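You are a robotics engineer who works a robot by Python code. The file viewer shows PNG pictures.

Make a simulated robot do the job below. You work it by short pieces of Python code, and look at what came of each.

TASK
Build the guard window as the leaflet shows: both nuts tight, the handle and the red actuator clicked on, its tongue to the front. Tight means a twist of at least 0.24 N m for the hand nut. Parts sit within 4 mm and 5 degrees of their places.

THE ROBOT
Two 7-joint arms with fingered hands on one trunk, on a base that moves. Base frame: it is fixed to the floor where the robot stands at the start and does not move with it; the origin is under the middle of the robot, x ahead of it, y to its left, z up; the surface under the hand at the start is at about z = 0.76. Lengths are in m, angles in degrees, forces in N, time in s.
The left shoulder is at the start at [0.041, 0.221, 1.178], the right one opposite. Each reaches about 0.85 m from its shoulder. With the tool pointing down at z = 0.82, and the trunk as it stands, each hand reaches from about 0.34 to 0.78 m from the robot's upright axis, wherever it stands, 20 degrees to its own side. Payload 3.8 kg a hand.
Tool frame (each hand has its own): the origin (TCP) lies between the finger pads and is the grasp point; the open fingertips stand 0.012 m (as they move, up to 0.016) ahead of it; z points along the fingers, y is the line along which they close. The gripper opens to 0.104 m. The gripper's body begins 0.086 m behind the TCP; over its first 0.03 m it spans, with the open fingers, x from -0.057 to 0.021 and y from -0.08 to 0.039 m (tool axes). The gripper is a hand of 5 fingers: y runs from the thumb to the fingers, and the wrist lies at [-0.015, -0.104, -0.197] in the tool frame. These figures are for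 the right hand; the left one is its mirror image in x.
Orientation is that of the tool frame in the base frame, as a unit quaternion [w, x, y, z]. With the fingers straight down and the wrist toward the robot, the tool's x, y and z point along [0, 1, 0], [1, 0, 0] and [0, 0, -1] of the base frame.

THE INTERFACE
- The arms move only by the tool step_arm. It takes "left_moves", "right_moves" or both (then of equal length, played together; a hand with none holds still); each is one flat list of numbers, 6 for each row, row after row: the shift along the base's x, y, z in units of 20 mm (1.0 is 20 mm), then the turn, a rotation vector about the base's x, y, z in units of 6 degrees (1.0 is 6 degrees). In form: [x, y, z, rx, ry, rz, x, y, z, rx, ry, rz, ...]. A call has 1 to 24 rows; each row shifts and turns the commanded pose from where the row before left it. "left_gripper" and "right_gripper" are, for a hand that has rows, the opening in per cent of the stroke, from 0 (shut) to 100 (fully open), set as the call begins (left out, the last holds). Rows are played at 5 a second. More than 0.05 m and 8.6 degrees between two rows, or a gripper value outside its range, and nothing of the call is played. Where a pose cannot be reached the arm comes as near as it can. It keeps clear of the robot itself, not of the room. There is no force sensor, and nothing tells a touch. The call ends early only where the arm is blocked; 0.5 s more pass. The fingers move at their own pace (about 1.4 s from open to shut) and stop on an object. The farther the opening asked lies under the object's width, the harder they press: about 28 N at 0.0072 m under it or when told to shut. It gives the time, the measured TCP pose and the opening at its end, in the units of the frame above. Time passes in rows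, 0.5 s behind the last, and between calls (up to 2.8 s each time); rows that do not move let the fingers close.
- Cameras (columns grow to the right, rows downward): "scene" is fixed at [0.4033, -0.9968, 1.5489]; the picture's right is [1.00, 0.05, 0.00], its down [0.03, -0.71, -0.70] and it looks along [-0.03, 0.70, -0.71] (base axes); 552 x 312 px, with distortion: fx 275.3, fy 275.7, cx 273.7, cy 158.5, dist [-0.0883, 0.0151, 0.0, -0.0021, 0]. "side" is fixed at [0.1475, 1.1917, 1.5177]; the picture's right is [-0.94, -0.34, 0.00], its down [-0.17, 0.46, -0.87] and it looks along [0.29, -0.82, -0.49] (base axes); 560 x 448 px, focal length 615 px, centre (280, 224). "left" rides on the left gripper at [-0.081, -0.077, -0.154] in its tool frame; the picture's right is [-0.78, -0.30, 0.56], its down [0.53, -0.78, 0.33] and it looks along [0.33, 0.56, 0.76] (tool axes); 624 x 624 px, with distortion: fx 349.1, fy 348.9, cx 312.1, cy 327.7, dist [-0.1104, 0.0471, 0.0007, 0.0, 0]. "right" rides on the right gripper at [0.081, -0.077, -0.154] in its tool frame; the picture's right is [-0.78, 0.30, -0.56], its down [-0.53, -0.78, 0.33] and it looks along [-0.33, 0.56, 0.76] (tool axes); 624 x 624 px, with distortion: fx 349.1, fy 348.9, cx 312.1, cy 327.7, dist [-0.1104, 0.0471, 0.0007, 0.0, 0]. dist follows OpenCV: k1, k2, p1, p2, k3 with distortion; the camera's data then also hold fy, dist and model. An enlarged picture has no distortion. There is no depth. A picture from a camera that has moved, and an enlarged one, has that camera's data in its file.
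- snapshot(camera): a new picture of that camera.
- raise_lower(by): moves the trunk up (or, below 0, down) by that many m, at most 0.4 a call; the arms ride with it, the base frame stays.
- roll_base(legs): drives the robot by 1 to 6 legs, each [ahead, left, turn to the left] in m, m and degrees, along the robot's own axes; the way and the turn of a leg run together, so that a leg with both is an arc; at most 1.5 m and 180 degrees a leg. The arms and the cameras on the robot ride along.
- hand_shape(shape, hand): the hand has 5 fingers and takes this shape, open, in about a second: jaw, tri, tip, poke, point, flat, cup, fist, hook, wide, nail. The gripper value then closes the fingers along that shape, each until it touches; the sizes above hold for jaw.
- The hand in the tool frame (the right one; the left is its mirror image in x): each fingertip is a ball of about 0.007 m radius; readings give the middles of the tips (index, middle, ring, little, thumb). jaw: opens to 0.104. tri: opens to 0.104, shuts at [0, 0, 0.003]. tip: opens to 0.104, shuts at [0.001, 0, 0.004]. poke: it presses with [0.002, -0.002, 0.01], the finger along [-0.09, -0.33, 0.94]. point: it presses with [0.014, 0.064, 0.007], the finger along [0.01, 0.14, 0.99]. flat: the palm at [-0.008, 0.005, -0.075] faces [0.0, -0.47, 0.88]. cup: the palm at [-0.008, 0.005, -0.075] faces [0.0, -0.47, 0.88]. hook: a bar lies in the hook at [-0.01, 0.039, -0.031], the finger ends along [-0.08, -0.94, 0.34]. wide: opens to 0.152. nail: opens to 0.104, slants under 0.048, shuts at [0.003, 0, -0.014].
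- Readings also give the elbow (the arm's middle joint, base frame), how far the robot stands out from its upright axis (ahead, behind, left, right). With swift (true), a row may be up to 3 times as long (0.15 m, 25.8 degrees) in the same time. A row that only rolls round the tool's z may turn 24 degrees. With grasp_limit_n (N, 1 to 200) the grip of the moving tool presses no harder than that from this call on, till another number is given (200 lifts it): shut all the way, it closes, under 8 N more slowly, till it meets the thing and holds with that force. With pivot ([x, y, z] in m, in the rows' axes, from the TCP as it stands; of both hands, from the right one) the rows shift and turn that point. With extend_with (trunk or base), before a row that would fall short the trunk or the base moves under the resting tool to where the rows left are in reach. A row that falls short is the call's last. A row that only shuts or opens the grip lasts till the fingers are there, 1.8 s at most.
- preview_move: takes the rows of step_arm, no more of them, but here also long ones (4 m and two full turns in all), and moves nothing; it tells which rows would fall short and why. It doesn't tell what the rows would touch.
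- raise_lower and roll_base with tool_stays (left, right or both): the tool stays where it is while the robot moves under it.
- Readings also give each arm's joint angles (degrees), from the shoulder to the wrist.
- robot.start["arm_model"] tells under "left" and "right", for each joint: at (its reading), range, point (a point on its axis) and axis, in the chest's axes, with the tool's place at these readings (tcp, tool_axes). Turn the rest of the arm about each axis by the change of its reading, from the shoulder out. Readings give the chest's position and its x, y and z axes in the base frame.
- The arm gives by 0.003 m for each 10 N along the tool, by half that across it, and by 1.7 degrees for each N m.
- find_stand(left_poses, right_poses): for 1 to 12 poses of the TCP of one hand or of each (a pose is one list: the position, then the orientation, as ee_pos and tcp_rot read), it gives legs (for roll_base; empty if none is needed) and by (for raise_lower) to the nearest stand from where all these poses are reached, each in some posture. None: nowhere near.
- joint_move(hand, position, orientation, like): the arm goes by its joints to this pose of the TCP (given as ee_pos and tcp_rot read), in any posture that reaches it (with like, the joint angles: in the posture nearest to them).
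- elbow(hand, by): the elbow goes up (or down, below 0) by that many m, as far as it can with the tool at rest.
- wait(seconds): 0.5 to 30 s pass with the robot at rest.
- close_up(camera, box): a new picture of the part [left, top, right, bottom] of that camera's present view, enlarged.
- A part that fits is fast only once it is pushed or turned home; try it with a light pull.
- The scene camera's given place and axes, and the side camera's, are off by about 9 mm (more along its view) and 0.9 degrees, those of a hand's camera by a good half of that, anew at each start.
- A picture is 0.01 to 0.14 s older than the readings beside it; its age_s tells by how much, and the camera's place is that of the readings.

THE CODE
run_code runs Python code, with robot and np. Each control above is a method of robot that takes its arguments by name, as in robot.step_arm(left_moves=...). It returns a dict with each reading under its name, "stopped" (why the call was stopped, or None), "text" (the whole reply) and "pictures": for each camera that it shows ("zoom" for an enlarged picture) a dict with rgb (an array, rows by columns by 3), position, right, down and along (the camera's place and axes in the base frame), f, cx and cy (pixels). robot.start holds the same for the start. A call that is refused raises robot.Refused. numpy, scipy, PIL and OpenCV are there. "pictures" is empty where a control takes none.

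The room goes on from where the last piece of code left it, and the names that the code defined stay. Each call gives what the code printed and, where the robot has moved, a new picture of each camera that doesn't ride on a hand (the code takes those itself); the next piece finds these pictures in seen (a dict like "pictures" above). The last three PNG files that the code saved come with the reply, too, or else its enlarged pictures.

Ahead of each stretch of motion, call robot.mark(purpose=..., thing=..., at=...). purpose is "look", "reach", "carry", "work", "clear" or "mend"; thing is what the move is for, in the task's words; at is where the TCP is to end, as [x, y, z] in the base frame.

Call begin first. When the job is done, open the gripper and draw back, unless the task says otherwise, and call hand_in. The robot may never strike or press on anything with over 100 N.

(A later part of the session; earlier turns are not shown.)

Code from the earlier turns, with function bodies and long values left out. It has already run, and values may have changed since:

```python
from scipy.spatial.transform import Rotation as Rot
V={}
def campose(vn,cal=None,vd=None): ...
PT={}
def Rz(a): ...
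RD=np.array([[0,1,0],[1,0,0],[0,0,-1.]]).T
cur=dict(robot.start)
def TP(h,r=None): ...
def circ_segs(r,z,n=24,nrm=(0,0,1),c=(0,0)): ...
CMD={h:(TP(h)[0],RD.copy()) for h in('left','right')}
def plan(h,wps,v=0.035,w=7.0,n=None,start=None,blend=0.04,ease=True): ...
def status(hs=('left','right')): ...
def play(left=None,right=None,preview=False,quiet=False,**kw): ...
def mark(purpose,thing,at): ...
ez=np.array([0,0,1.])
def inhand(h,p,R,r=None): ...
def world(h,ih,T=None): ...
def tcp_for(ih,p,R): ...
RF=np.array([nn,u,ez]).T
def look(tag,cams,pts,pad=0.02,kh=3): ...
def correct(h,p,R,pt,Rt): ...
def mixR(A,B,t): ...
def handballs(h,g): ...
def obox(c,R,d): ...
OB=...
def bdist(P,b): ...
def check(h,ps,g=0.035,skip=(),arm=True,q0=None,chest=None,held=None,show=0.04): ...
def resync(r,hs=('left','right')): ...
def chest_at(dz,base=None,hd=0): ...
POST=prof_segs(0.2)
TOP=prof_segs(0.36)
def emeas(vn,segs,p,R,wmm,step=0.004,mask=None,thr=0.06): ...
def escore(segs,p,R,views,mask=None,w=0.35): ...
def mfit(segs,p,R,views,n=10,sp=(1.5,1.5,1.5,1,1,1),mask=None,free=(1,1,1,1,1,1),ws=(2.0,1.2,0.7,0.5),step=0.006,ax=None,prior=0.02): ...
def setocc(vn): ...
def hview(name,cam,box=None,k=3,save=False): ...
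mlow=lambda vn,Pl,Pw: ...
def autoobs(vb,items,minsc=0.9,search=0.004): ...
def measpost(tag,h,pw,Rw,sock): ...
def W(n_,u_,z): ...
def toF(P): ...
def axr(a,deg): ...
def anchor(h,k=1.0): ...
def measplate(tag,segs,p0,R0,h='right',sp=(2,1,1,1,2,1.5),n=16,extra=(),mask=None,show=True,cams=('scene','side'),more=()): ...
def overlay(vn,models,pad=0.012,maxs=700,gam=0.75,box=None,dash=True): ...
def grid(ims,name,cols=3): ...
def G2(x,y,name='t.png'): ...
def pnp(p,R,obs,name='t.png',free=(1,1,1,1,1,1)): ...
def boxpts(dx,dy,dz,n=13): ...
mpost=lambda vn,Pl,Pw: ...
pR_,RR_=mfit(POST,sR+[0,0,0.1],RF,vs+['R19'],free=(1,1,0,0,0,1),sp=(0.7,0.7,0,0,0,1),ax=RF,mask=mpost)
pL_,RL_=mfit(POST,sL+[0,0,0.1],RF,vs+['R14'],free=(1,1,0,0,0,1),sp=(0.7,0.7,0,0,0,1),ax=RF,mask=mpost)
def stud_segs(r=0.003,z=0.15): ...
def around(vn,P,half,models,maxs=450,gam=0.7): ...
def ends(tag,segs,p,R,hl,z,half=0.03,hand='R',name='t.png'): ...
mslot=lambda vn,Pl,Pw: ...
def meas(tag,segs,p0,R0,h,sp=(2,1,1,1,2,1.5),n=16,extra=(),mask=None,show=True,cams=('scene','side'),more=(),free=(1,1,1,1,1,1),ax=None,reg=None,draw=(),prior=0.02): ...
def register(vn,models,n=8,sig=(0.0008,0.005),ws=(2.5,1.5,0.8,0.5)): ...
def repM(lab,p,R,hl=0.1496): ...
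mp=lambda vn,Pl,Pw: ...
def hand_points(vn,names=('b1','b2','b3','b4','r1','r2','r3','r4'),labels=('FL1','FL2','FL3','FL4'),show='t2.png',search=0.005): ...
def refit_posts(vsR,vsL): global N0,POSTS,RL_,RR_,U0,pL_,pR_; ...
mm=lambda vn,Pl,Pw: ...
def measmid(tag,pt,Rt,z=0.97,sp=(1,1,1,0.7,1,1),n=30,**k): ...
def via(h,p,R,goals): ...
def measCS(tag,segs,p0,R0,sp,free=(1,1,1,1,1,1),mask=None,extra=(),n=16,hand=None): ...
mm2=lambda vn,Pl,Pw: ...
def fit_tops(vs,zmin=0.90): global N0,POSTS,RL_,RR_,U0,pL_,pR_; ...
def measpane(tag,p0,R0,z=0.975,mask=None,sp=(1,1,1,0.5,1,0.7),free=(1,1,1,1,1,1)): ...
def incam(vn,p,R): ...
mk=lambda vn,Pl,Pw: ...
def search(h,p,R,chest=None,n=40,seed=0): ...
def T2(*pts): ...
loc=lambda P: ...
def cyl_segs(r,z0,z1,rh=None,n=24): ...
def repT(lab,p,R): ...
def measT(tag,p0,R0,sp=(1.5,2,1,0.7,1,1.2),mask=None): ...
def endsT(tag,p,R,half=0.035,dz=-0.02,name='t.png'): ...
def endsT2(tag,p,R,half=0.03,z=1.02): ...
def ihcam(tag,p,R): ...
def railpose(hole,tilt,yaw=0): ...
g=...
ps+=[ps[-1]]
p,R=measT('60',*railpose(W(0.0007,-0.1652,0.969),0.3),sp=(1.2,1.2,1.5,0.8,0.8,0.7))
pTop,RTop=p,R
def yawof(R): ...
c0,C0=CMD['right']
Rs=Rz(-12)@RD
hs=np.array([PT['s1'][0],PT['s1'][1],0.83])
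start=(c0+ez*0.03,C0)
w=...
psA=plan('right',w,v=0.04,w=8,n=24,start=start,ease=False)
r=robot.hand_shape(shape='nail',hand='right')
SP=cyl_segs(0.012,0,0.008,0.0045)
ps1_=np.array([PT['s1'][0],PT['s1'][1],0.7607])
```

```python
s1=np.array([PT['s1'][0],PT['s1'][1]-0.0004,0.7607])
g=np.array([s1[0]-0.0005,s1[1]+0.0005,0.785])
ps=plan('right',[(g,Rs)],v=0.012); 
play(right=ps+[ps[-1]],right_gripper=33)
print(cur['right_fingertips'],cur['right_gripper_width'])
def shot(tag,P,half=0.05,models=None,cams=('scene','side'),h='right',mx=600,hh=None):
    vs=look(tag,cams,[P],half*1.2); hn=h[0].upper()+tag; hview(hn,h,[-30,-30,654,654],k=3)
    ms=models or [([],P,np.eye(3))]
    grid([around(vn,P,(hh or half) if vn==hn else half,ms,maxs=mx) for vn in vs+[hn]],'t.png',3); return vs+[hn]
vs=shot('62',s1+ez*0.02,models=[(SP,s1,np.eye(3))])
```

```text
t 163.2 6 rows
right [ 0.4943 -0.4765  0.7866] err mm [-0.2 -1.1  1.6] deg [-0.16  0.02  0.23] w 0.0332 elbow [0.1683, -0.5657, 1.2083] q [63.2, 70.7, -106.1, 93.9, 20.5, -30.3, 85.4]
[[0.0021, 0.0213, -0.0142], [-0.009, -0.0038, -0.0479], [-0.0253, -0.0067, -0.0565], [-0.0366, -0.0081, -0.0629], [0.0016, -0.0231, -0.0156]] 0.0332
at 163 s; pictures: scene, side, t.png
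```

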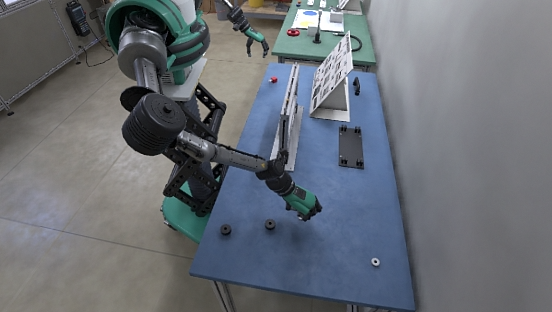

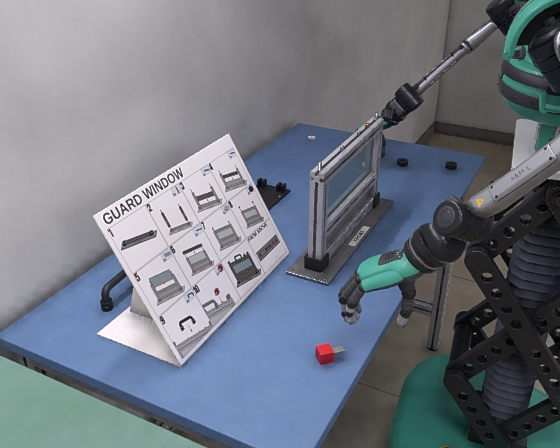

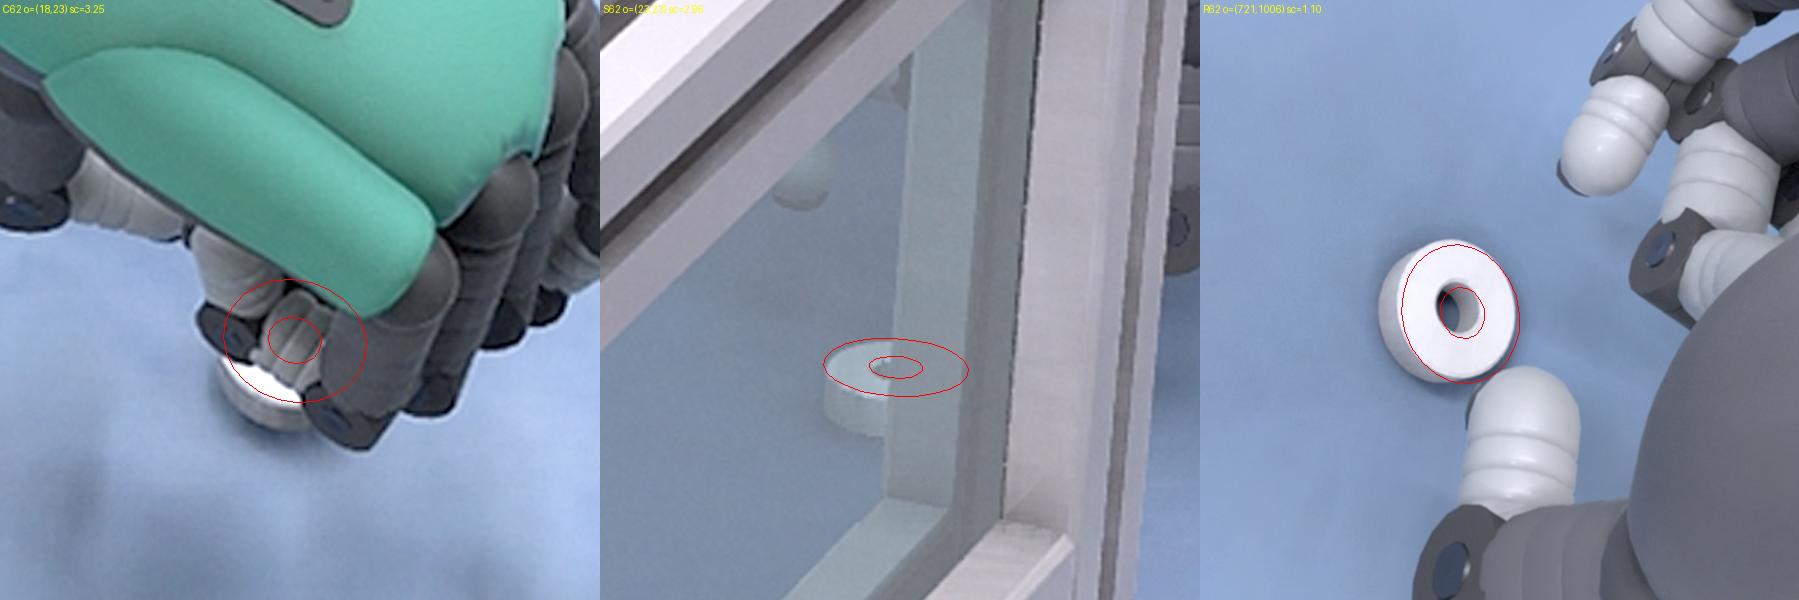

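```python
def tipsmid(h='right'):
    f=np.array(cur[h+'_fingertips']); return (f[0]+f[4])/2
def fitxy(segs,P,vs,n=8,sp=1.5):
    return mfit(segs,P,np.eye(3),vs,sp=(sp,sp,0,0,0,0),free=(1,1,0,0,0,0),n=n,step=0.002)[0]
SP=circ_segs(0.0117,0.008,32)+circ_segs(0.0047,0.008,16)
sh=fitxy(SP,s1,['R62']); print('spacer by hand cam',sh,'scene',fitxy(SP,s1,['C61']))
tp,tR=TP('right'); mid=tp+tR@tipsmid(); print('tips mid',mid)
d=sh-mid; d[2]=0; print(d*1e3)
c0,C0=CMD['right']
g=c0+d; g[2]=0.7528
ps=[(np.array([g[0],g[1],z]),C0) for z in (0.778,0.769,0.761,0.756,0.7535,0.7528,0.7528)]
play(right=ps)
print(cur['right_fingertips'],cur['right_gripper_width'])
vs=shot('63',s1+ez*0.008,models=[(SP,s1,np.eye(3))],half=0.04)
```

```text
scores [(49, np.float64(0.0)), (49, np.float64(0.0)), (49, np.float64(0.0)), (49, np.float64(0.0)), (49, np.float64(0.0)), (49, np.float64(0.0))]
{'R62': (39, 0.15)}
scores [(29, np.float64(0.0)), (29, np.float64(0.0)), (29, np.float64(0.0)), (29, np.float64(0.0)), (29, np.float64(0.0)), (29, np.float64(0.0))]
{'C61': (48, 0.14)}
spacer by hand cam [ 0.496  -0.4745  0.7607] scene [ 0.4945 -0.4769  0.7607]
tips mid [ 0.4938 -0.4745  0.8015]
[ 2.179  -0.0006  0.    ]
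t 164.7 7 rows
right [ 0.4974 -0.4765  0.7546] err mm [ 0.7 -1.1  1.8] deg [-0.16  0.02  0.23] w 0.0346 elbow [0.1824, -0.5578, 1.1917] q [58.5, 66.1, -104.6, 87.4, 16.0, -27.9, 90.0]
[[0.0019, 0.0236, -0.014], [-0.0093, -0.0046, -0.0465], [-0.0253, -0.0067, -0.0565], [-0.0362, -0.0081, -0.0619], [0.0014, -0.025, -0.0153]] 0.0346
at 165 s; pictures: scene, side, t.png
```

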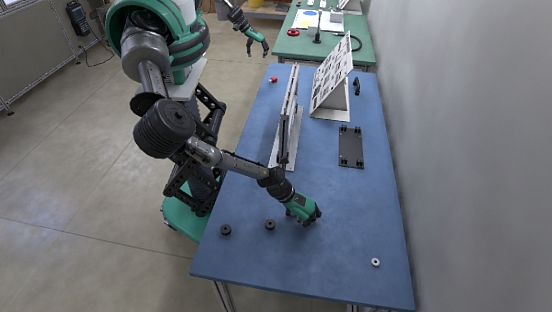

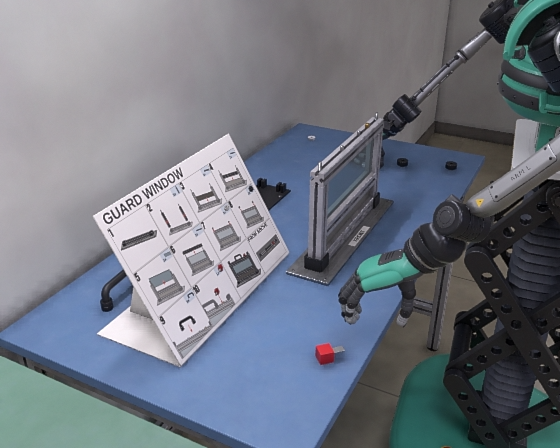

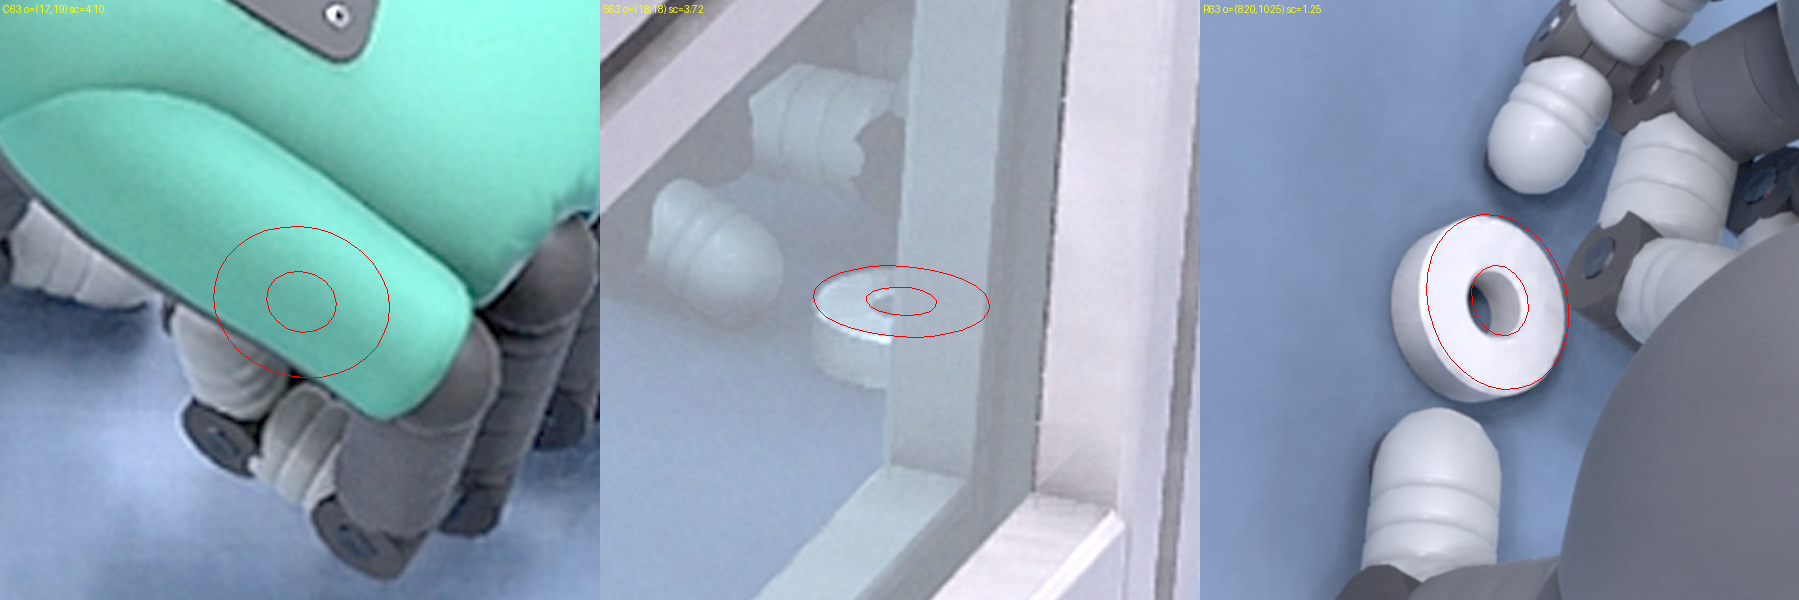

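```python
tp,tR=TP('right')
sh=fitxy(SP,s1,['R63']); print('spacer in tool',(tR.T@(sh+ez*0.008-tp)*1e3).round(1))
f=np.array(cur['right_fingertips'])
def ball(c,vn,r=0.007,n=20):
    cp,cR=campose(vn); d=(c-cp)/np.linalg.norm(c-cp); a=np.cross(d,ez); a/=np.linalg.norm(a); b=np.cross(d,a); A=np.linspace(0,2*np.pi,n+1)
    P=[r*(np.cos(t)*a+np.sin(t)*b) for t in A]; return ([(P[i],P[i+1],[-d],'circ') for i in range(n)],c,np.eye(3))
ms=[(SP,sh,np.eye(3))]+[ball(tp+tR@f[i],'R63') for i in (0,4)]
grid([around('R63',sh+ez*0.008,0.035,ms,maxs=900),around('S63',sh+ez*0.008,0.04,[(SP,s1,np.eye(3))]+[ball(tp+tR@f[i],'S63') for i in (0,4)],maxs=800)],'t.png',2)
```

```text
scores [(59, np.float64(0.0)), (59, np.float64(0.0)), (59, np.float64(0.0)), (59, np.float64(0.0)), (59, np.float64(0.0)), (59, np.float64(0.0))]
{'R63': (43, 0.13)}
spacer in tool [  1.   -3.2 -14.1]
at 165 s; pictures: t.png
```

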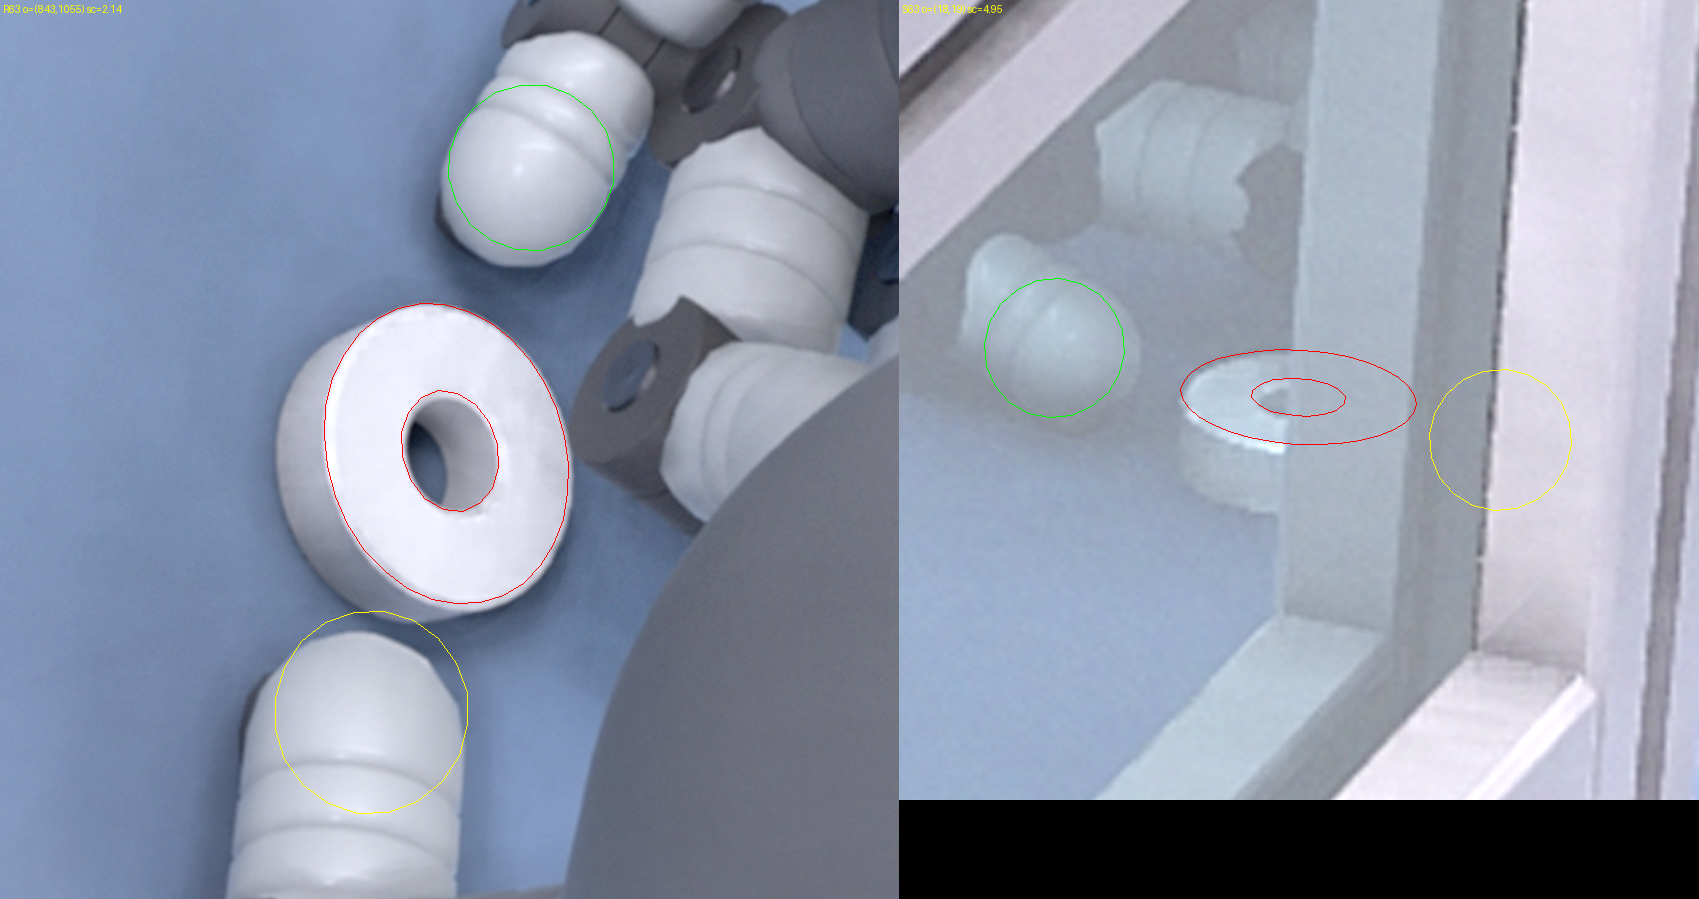

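```python
c0,C0=CMD['right']; c1=c0+ez*(-0.001)
play(right=[(c1,C0)],right_gripper=0,grasp_limit_n=5)
print(cur['right_fingertips'])
vs=shot('64',s1+ez*0.008,models=[(SP,s1,np.eye(3))],half=0.04)
```

```text
t 165.4 1 rows
right [ 0.4969 -0.476   0.7536] err mm [ 0.2 -0.6  1.8] deg [-0.16  0.02  0.23] w 0.0254 elbow [0.18, -0.5555, 1.1892] q [58.3, 66.0, -104.5, 87.2, 15.8, -27.9, 90.2]
[[0.0024, 0.0173, -0.0143], [-0.0093, -0.0046, -0.0465], [-0.0253, -0.0067, -0.0565], [-0.0362, -0.0081, -0.0619], [0.0021, -0.0197, -0.0151]]
at 165 s; pictures: scene, side, t.png
```

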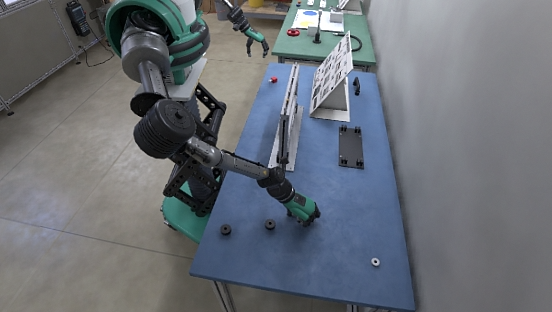

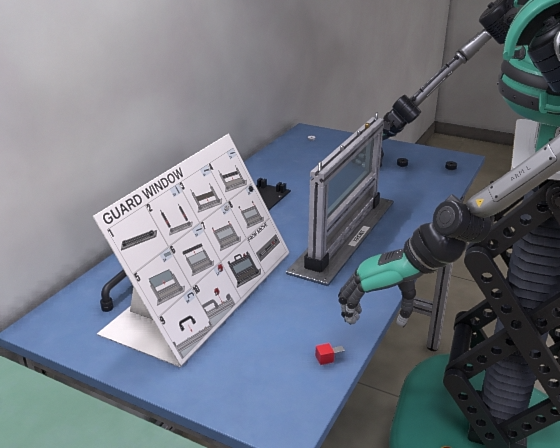

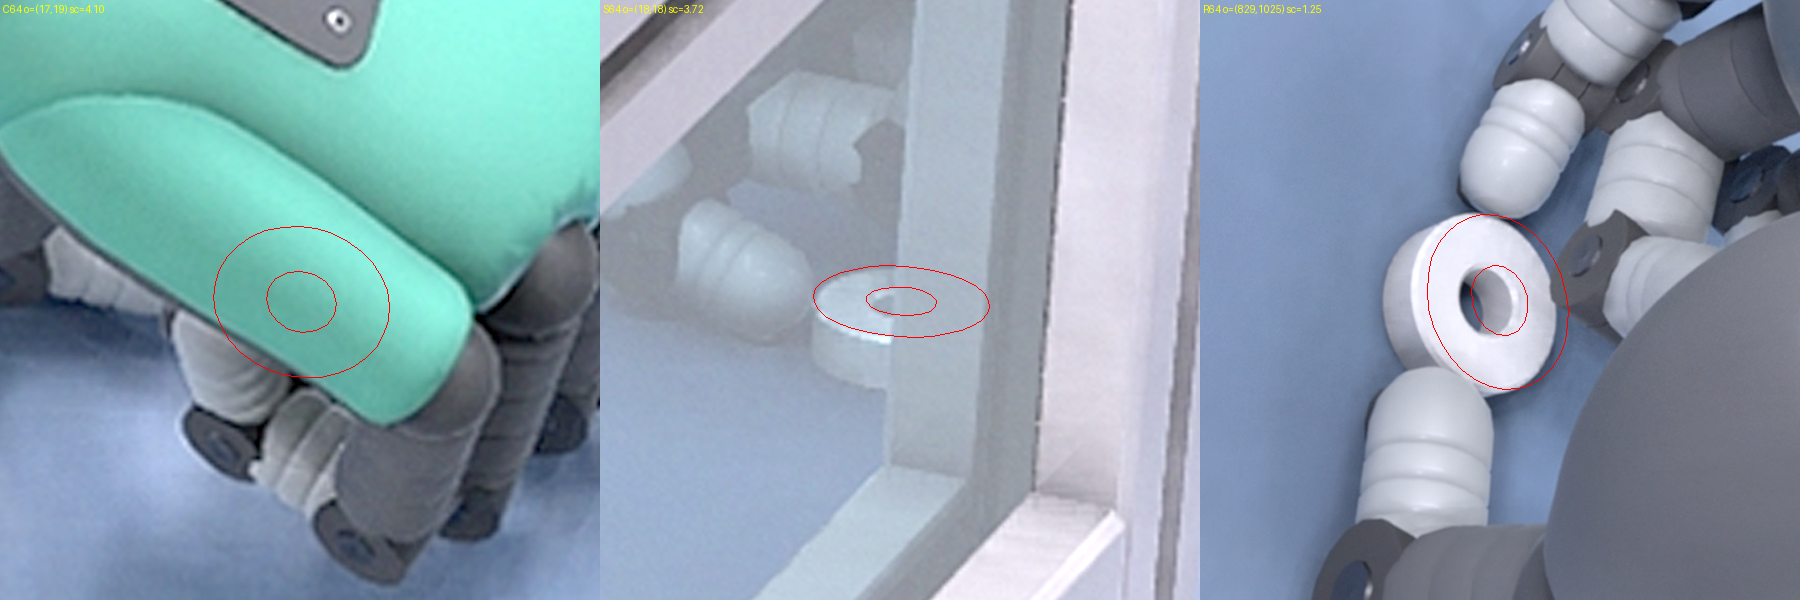

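```python
mark('carry','spacer',W(0,0.165,0.995))
play(right=[(c1,C0)]*2+[(c1+ez*z,C0) for z in (0.004,0.012,0.020,0.028,0.036)])
print(cur['right_fingertips'])
tp,tR=TP('right'); P=tp+tR@np.array([0.001,-0.003,-0.007])
vs=shot('65',P,models=[(SP,P,np.eye(3))],half=0.04)
```

```text
t 167.2 7 rows
right [ 0.4976 -0.4756  0.7896] err mm [ 0.9 -0.2  1.8] deg [-0.16  0.02  0.23] w 0.018 elbow [0.169, -0.5659, 1.2102] q [62.4, 70.8, -104.4, 94.1, 21.5, -30.8, 83.9]
[[0.0027, 0.016, -0.0128], [-0.0092, -0.0026, -0.0569], [-0.0241, -0.0059, -0.0642], [-0.0356, -0.0066, -0.0688], [0.0013, -0.0175, -0.015]]
at 167 s; pictures: scene, side, t.png
```

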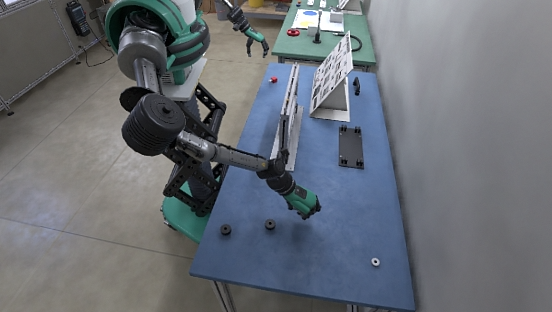

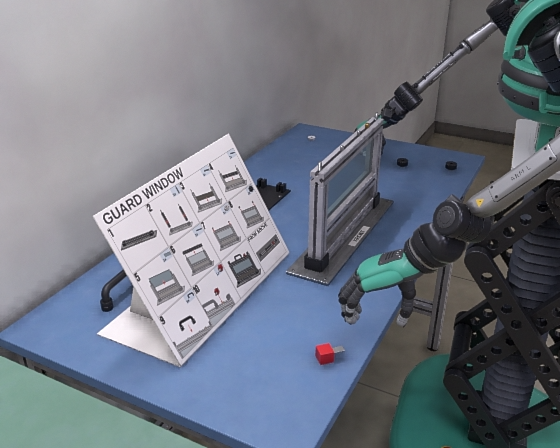

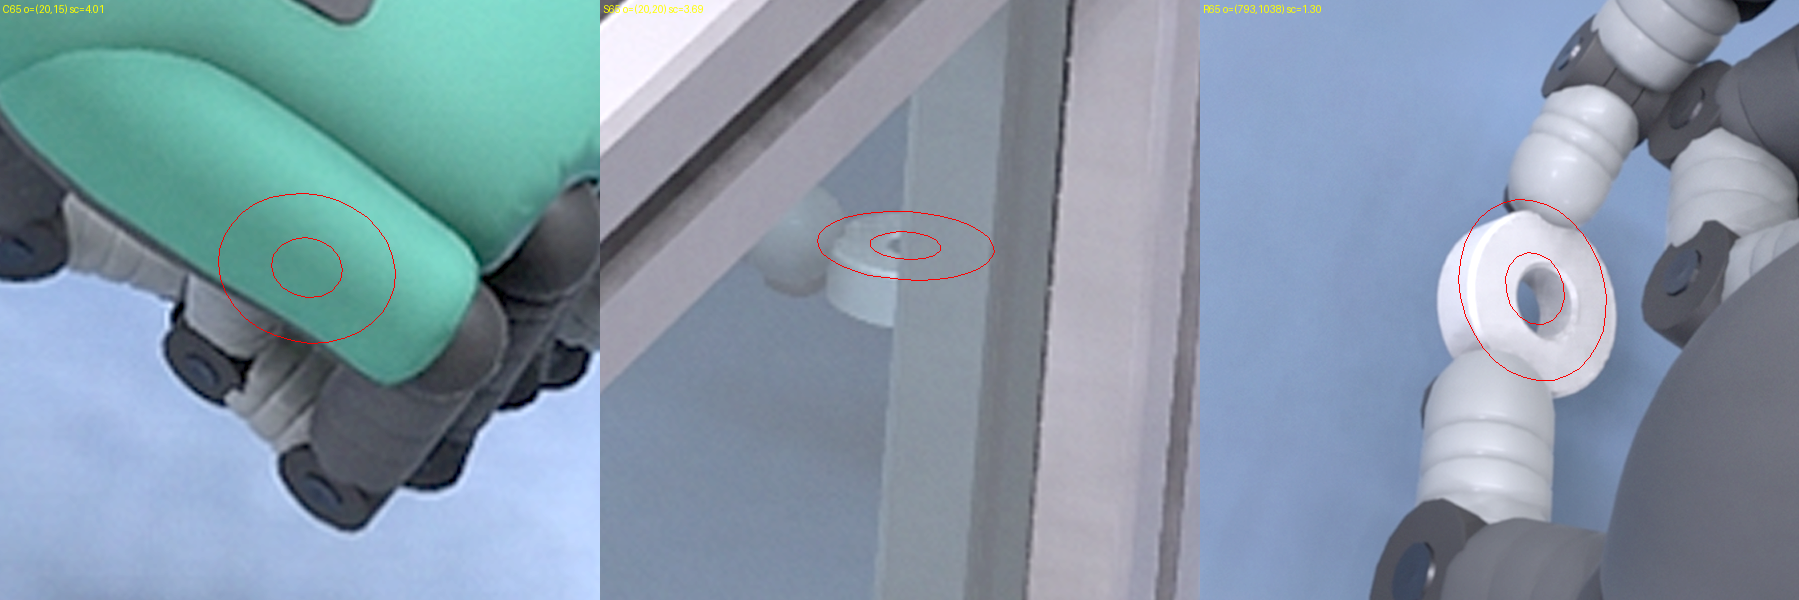

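```python
def rim_segs(r,z,n=32,inward=False):
    A=np.linspace(0,2*np.pi,n+1); P=np.stack([r*np.cos(A),r*np.sin(A),0*A+z],1); s=-1 if inward else 1
    return [(P[i],P[i+1],[s*np.array([np.cos((A[i]+A[i+1])/2),np.sin((A[i]+A[i+1])/2),0])],'circ') for i in range(n)]
SPC=circ_segs(0.0117,0.0078,32)+circ_segs(0.0047,0.0078,16)+rim_segs(0.012,0.0003)
p,R=mfit(SPC,s1+[0.0005,0,0],np.eye(3),['R63'],sp=(1,1,1,2,2,0),free=(1,1,1,1,1,0),n=12,step=0.002); print('on table',p,R[:,2])
p,R=mfit(SPC,P+[-0.001,-0.001,0],np.eye(3),['R65'],sp=(1.5,1.5,1.5,4,4,0),free=(1,1,1,1,1,0),n=30,step=0.002); print(p,R[:,2],inhand('right',p,R)[0])
grid([around('R63',s1+ez*0.004,0.022,[(SPC,)+mfit(SPC,s1+[0.0005,0,0],np.eye(3),['R63'],sp=(1,1,1,2,2,0),free=(1,1,1,1,1,0),n=4,step=0.002)],maxs=700),around('R65',p+ez*0.004,0.022,[(SPC,p,R)],maxs=700),around('S65',p+ez*0.004,0.025,[(SPC,p,R)],maxs=500)],'t.png',3)
```

```text
scores [(80, np.float64(0.0)), (80, np.float64(0.0)), (80, np.float64(0.0)), (80, np.float64(0.0)), (80, np.float64(0.0)), (80, np.float64(0.0))]
{'R63': (52, 0.13)}
on table [ 0.4961 -0.4778  0.7573] [-0.0244  0.0651  0.9976]
scores [(50, np.float64(0.0)), (50, np.float64(0.1)), (49, np.float64(0.2)), (48, np.float64(0.0)), (48, np.float64(0.3)), (45, np.float64(0.4))]
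{'R65': (36, 0.1)}
[ 0.4958 -0.4781  0.793 ] [-0.1086  0.0042  0.9941] [-0.0028 -0.0012 -0.0034]
scores [(80, np.float64(0.0)), (80, np.float64(0.0)), (80, np.float64(0.0)), (31, np.float64(2.7))]
{'R63': (52, 0.13)}
at 167 s; pictures: t.png
```

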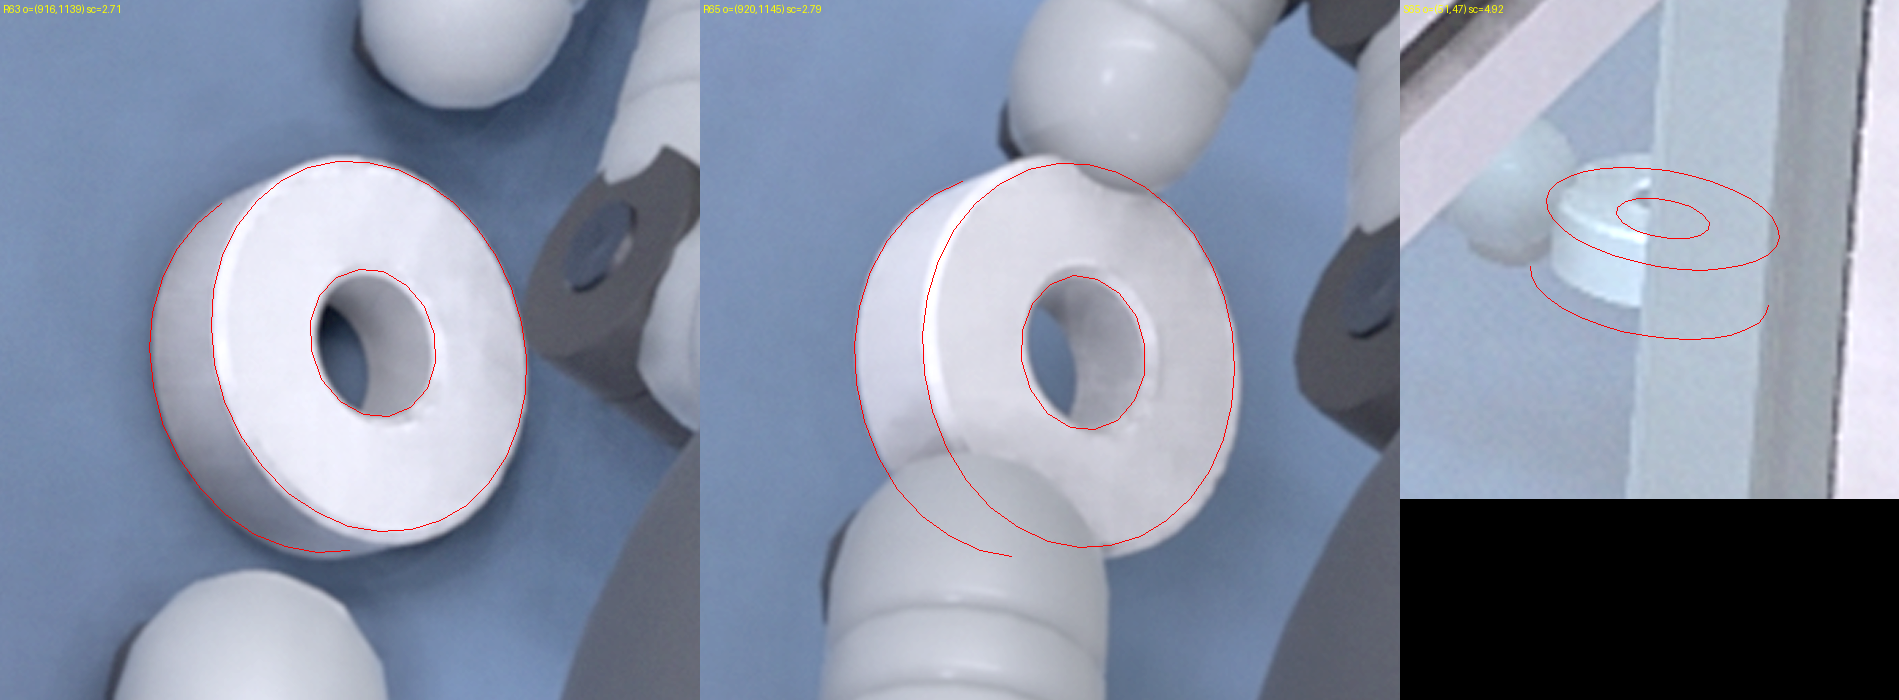

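```python
def level(R,k=1.0):
    z=R[:,2]; a=np.cross(z,ez); return Rot.from_rotvec(a/np.linalg.norm(a)*np.arcsin(np.linalg.norm(a))*k).as_matrix()
tipL=W(0.0003,0.1651,1.0168); tipR=W(0.0005,-0.1656,1.0168)
ihS=(np.array([-0.0015,-0.002,-0.006]),inhand('right',p,R)[1])
Rt=Rz(42)@level(R,0.85)@R
ph,Rh=tcp_for(ihS,tipL+ez*0.009,Rt); ph=ph-ez*0.0015
c0,C0=CMD['right']
w=[(c0+np.array([0.0,0.02,0.16]),mixR(C0,Rh,0.15),0.08),(np.array([0.485,-0.30,1.075]),mixR(C0,Rh,0.45),0.1),(ph+np.array([0,-0.04,0.04]),Rh,0.03),(ph,Rh)]
ps=plan('right',w,v=0.036,n=23); ps+=[ps[-1]]
print(max(np.linalg.norm(b[0]-a[0]) for a,b in zip(ps[:-1],ps[1:])))
check('right',ps,g=0.02,show=0.06)
play(right=ps,preview=True)
```

```text
0.03485308079391198
clear: {'table': (35, 0, 'hand0'), 'postL': (35, 22, 'hand0'), 'studL': (4, 21, 'hand0'), 'pane': (36, 22, 'hand24'), 'top': (-3, 22, 'hand0'), 'studR': (52, 12, 'hand24')} | q_end [ 88.   0. -94.  87.  57. -70.  63.] min margin 16 err 0.0
24 rows; every row is in reach
right fingertips at the last pose, as now bent (base frame): [[0.481, 0.117, 1.031], [0.474, 0.099, 1.077], [0.48, 0.085, 1.084], [0.485, 0.075, 1.09], [0.453, 0.099, 1.036]]
at 167 s; pictures: scene, side
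```

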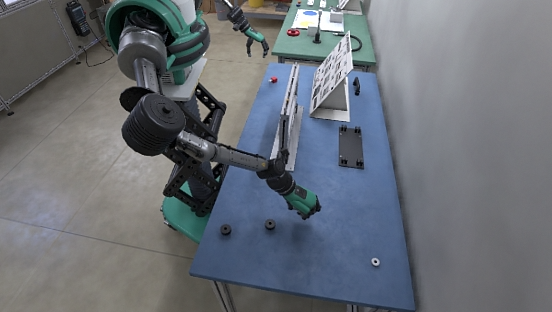

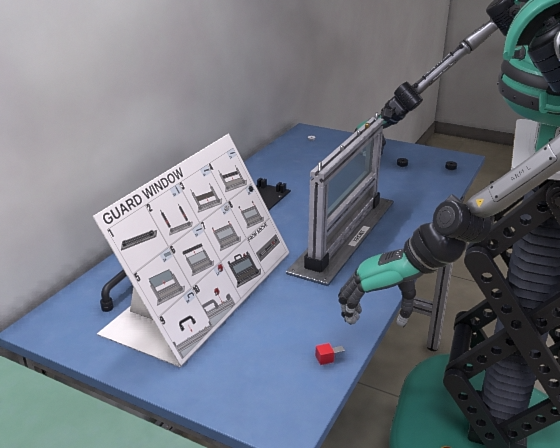

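```python
play(right=ps)
p0,R0=world('right',ihS)
STUD=stud_segs(0.003,0)+rim_segs(0.004,-0.0025,16)
TOPM=(TOP,pTop,RTop)
def measS(tag,p0,R0,tip,segs=None,cams=('side','scene'),half=0.025,sp=(1.5,1.5,1.5,3,3,0),use=('S','R'),h='right',mask=None,n=24,free=(1,1,1,1,1,0)):
    segs=segs or SPC
    vs=look(tag,cams,[p0,tip-ez*0.03],0.04); hn=h[0].upper()+tag; hview(hn,h,[-30,-30,654,654],k=3)
    register(hn,[(TOP,pTop,RTop,lambda vn,Pl,Pw:False),(POST,pL_,RL_,lambda vn,Pl,Pw:Pw[2]>0.965),(POST,pR_,RR_,lambda vn,Pl,Pw:Pw[2]>0.965)],n=8)
    p,R=mfit(segs,p0,R0,[c+tag for c in use],sp=sp,free=free,n=n,step=0.002,mask=mask)
    repS(p,R,tip)
    grid([around(vn,p,half,[(segs,p,R),(STUD,tip,np.eye(3)),(TOP,pTop,RTop)],maxs=640) for vn in vs+[hn]],'t.png',3); return p,R
def repS(p,R,tip): print('bottom - tip (n,u,z) mm',(RF.T@(p-tip)*1e3).round(1),'axis lean (n,u) deg',np.degrees(RF.T@R[:,2])[:2].round(1))
p,R=measS('66',p0,R0,tipL)
```

```text
t 172.2 24 rows
right [0.4685 0.1055 1.0203] err mm [ 0.8 -0.4  2.2] deg [-0.23  0.05  0.38] w 0.0178 elbow [0.355, -0.2742, 1.2544] q [86.6, 0.4, -93.7, 87.2, 56.7, -70.5, 62.0]
reg R66 [407, 351, 333, 302] [ 0.5  0.6 -0.1] [-0.34  0.01  0.05]
scores [(83, np.float64(0.0)), (82, np.float64(0.9)), (81, np.float64(0.4)), (81, np.float64(0.1)), (81, np.float64(0.1)), (80, np.float64(0.6))]
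{'S66': (47, 0.1), 'R66': (34, 0.13)}
bottom - tip (n,u,z) mm [ 0.9 -0.7 10.3] axis lean (n,u) deg [7.3 2. ]
at 172 s; pictures: scene, side, t.png
```

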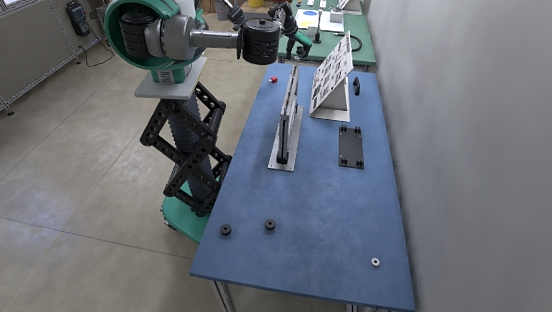

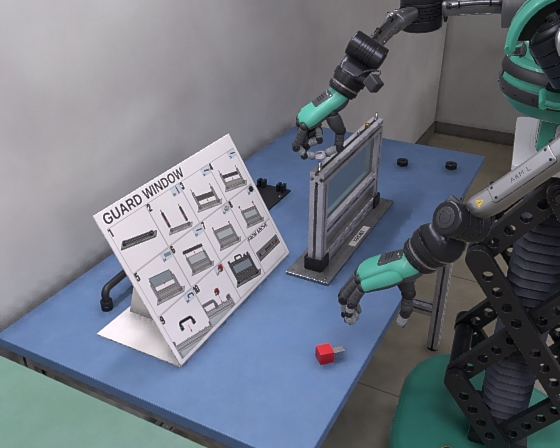

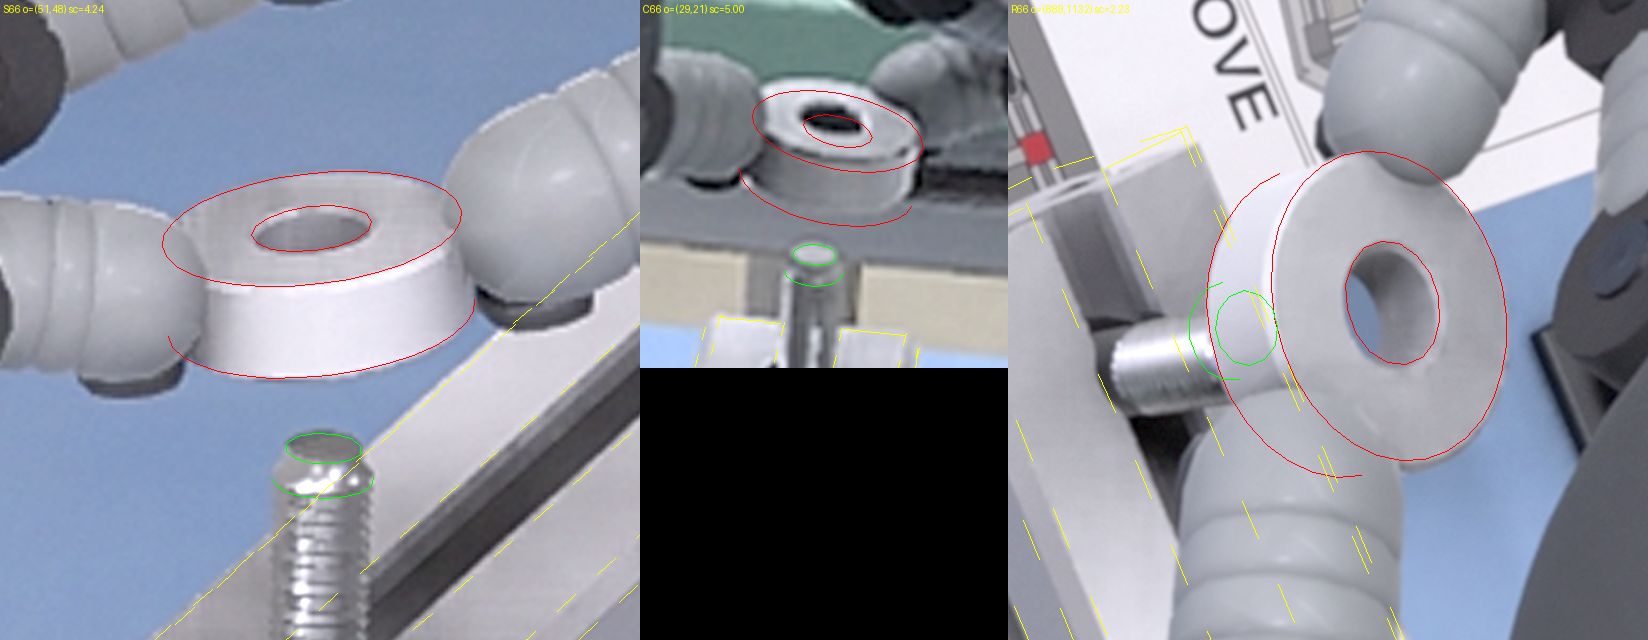

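```python
p,R=mfit(SPC,p+ez*0.001,R,['C66','S66'],sp=(1,1.5,1,2,2,0),free=(1,1,1,1,1,0),n=30,step=0.002); repS(p,R,tipL)
def showS(tag,p,R,tip,segs=None,half=0.022,cs='SCR'):
    grid([around(c+tag,p,half,[(segs or SPC,p,R),(STUD,tip,np.eye(3))],maxs=640) for c in cs],'t.png',3)
showS('66',p,R,tipL)
```

```text
scores [(63, np.float64(0.0)), (63, np.float64(0.0)), (63, np.float64(0.0)), (63, np.float64(0.0)), (63, np.float64(0.0)), (63, np.float64(0.0))]
{'C66': (43, 0.14), 'S66': (49, 0.12)}
bottom - tip (n,u,z) mm [-0.2  1.  11.3] axis lean (n,u) deg [7.3 2.3]
at 172 s; pictures: t.png
```

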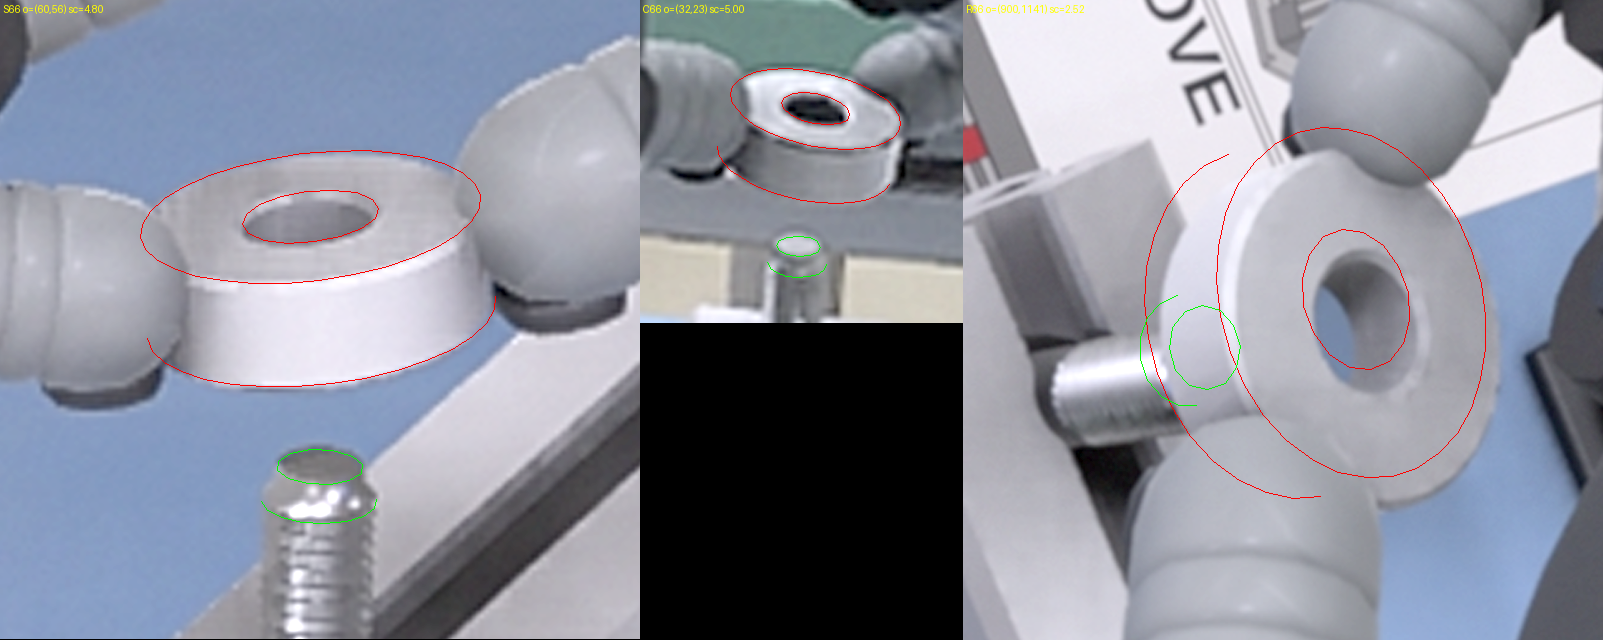

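```python
pt=tipL+ez*0.0022; Rt=level(R)@R
c,C=correct('right',p,R,pt,Rt)
ps=plan('right',[(c,C)],v=0.005,w=3,ease=False); ps+=[ps[-1]]*2
play(right=ps)
def measS(tag,p0,R0,tip,segs=None,half=0.022,sp=(1.2,1.5,1.2,2,2,0),use='CS',h='right',mask=None,n=24,free=(1,1,1,1,1,0)):
    segs=segs or SPC
    vs=look(tag,('side','scene'),[p0,tip-ez*0.03],0.04); hn=h[0].upper()+tag; hview(hn,h,[-30,-30,654,654],k=3)
    p,R=mfit(segs,p0,R0,[c+tag for c in use],sp=sp,free=free,n=n,step=0.002,mask=mask)
    repS(p,R,tip); showS(tag,p,R,tip,segs,half,'SC'+hn[0]); return p,R
p,R=measS('67',pt,Rt,tipL)
```

```text
t 173.2 5 rows
right [0.4697 0.1042 1.0115] err mm [ 1.  -0.8  2.2] deg [ 0.17 -0.07  0.4 ] w 0.0178 elbow [0.3567, -0.2835, 1.2537] q [87.6, 1.8, -98.0, 93.0, 47.1, -68.6, 70.2]
scores [(63, np.float64(0.0)), (63, np.float64(0.0)), (63, np.float64(0.0)), (63, np.float64(0.0)), (63, np.float64(0.0)), (63, np.float64(0.0))]
{'C67': (45, 0.17), 'S67': (48, 0.1)}
bottom - tip (n,u,z) mm [ 0.2 -0.2  1.9] axis lean (n,u) deg [ 0.2 -0.9]
at 173 s; pictures: scene, side, t.png
```

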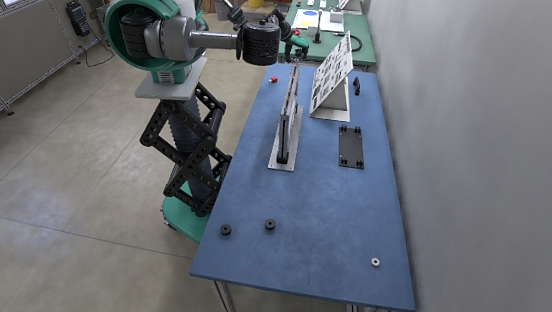

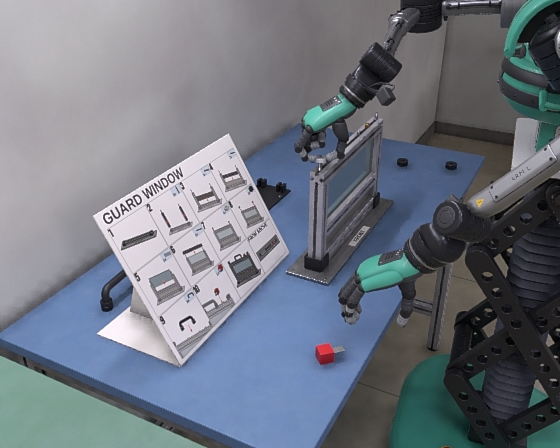

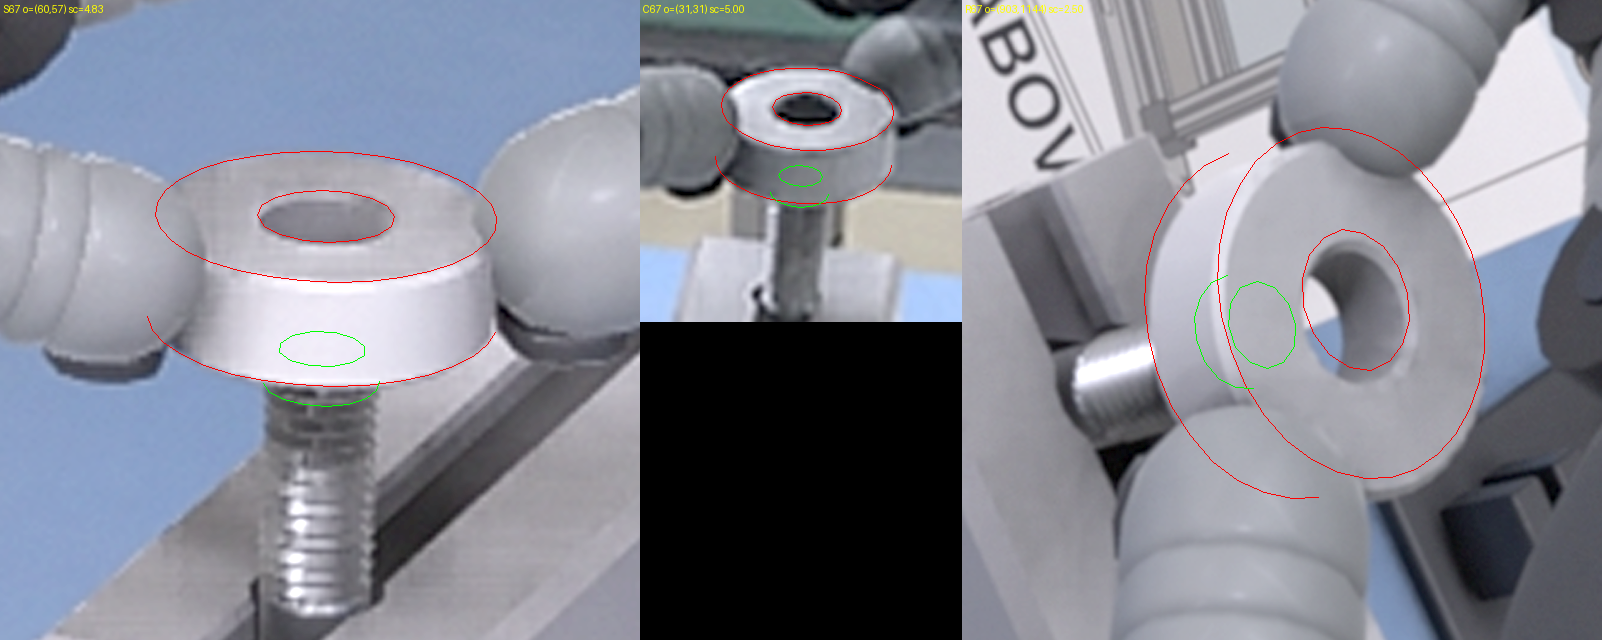

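```python
c0,C0=CMD['right']
play(right=[(c0+ez*z,C0) for z in (-0.0015,-0.003,-0.0045,-0.006,-0.006)])
p,R=measS('68',p+ez*(-0.0055),R,tipL)
```

```text
t 174.3 5 rows
right [0.4696 0.1042 1.0059] err mm [ 0.9 -0.8  2.6] deg [0.38 0.08 0.56] w 0.0178 elbow [0.3559, -0.2782, 1.249] q [87.0, 1.6, -98.4, 92.7, 46.5, -68.2, 70.4]
scores [(67, np.float64(0.0)), (65, np.float64(0.5)), (65, np.float64(0.5)), (65, np.float64(0.6)), (65, np.float64(0.6)), (65, np.float64(0.6))]
{'C68': (46, 0.34), 'S68': (48, 0.14)}
bottom - tip (n,u,z) mm [ 0.5 -0.1 -3.4] axis lean (n,u) deg [-0.7 -1.3]
at 174 s; pictures: scene, side, t.png
```

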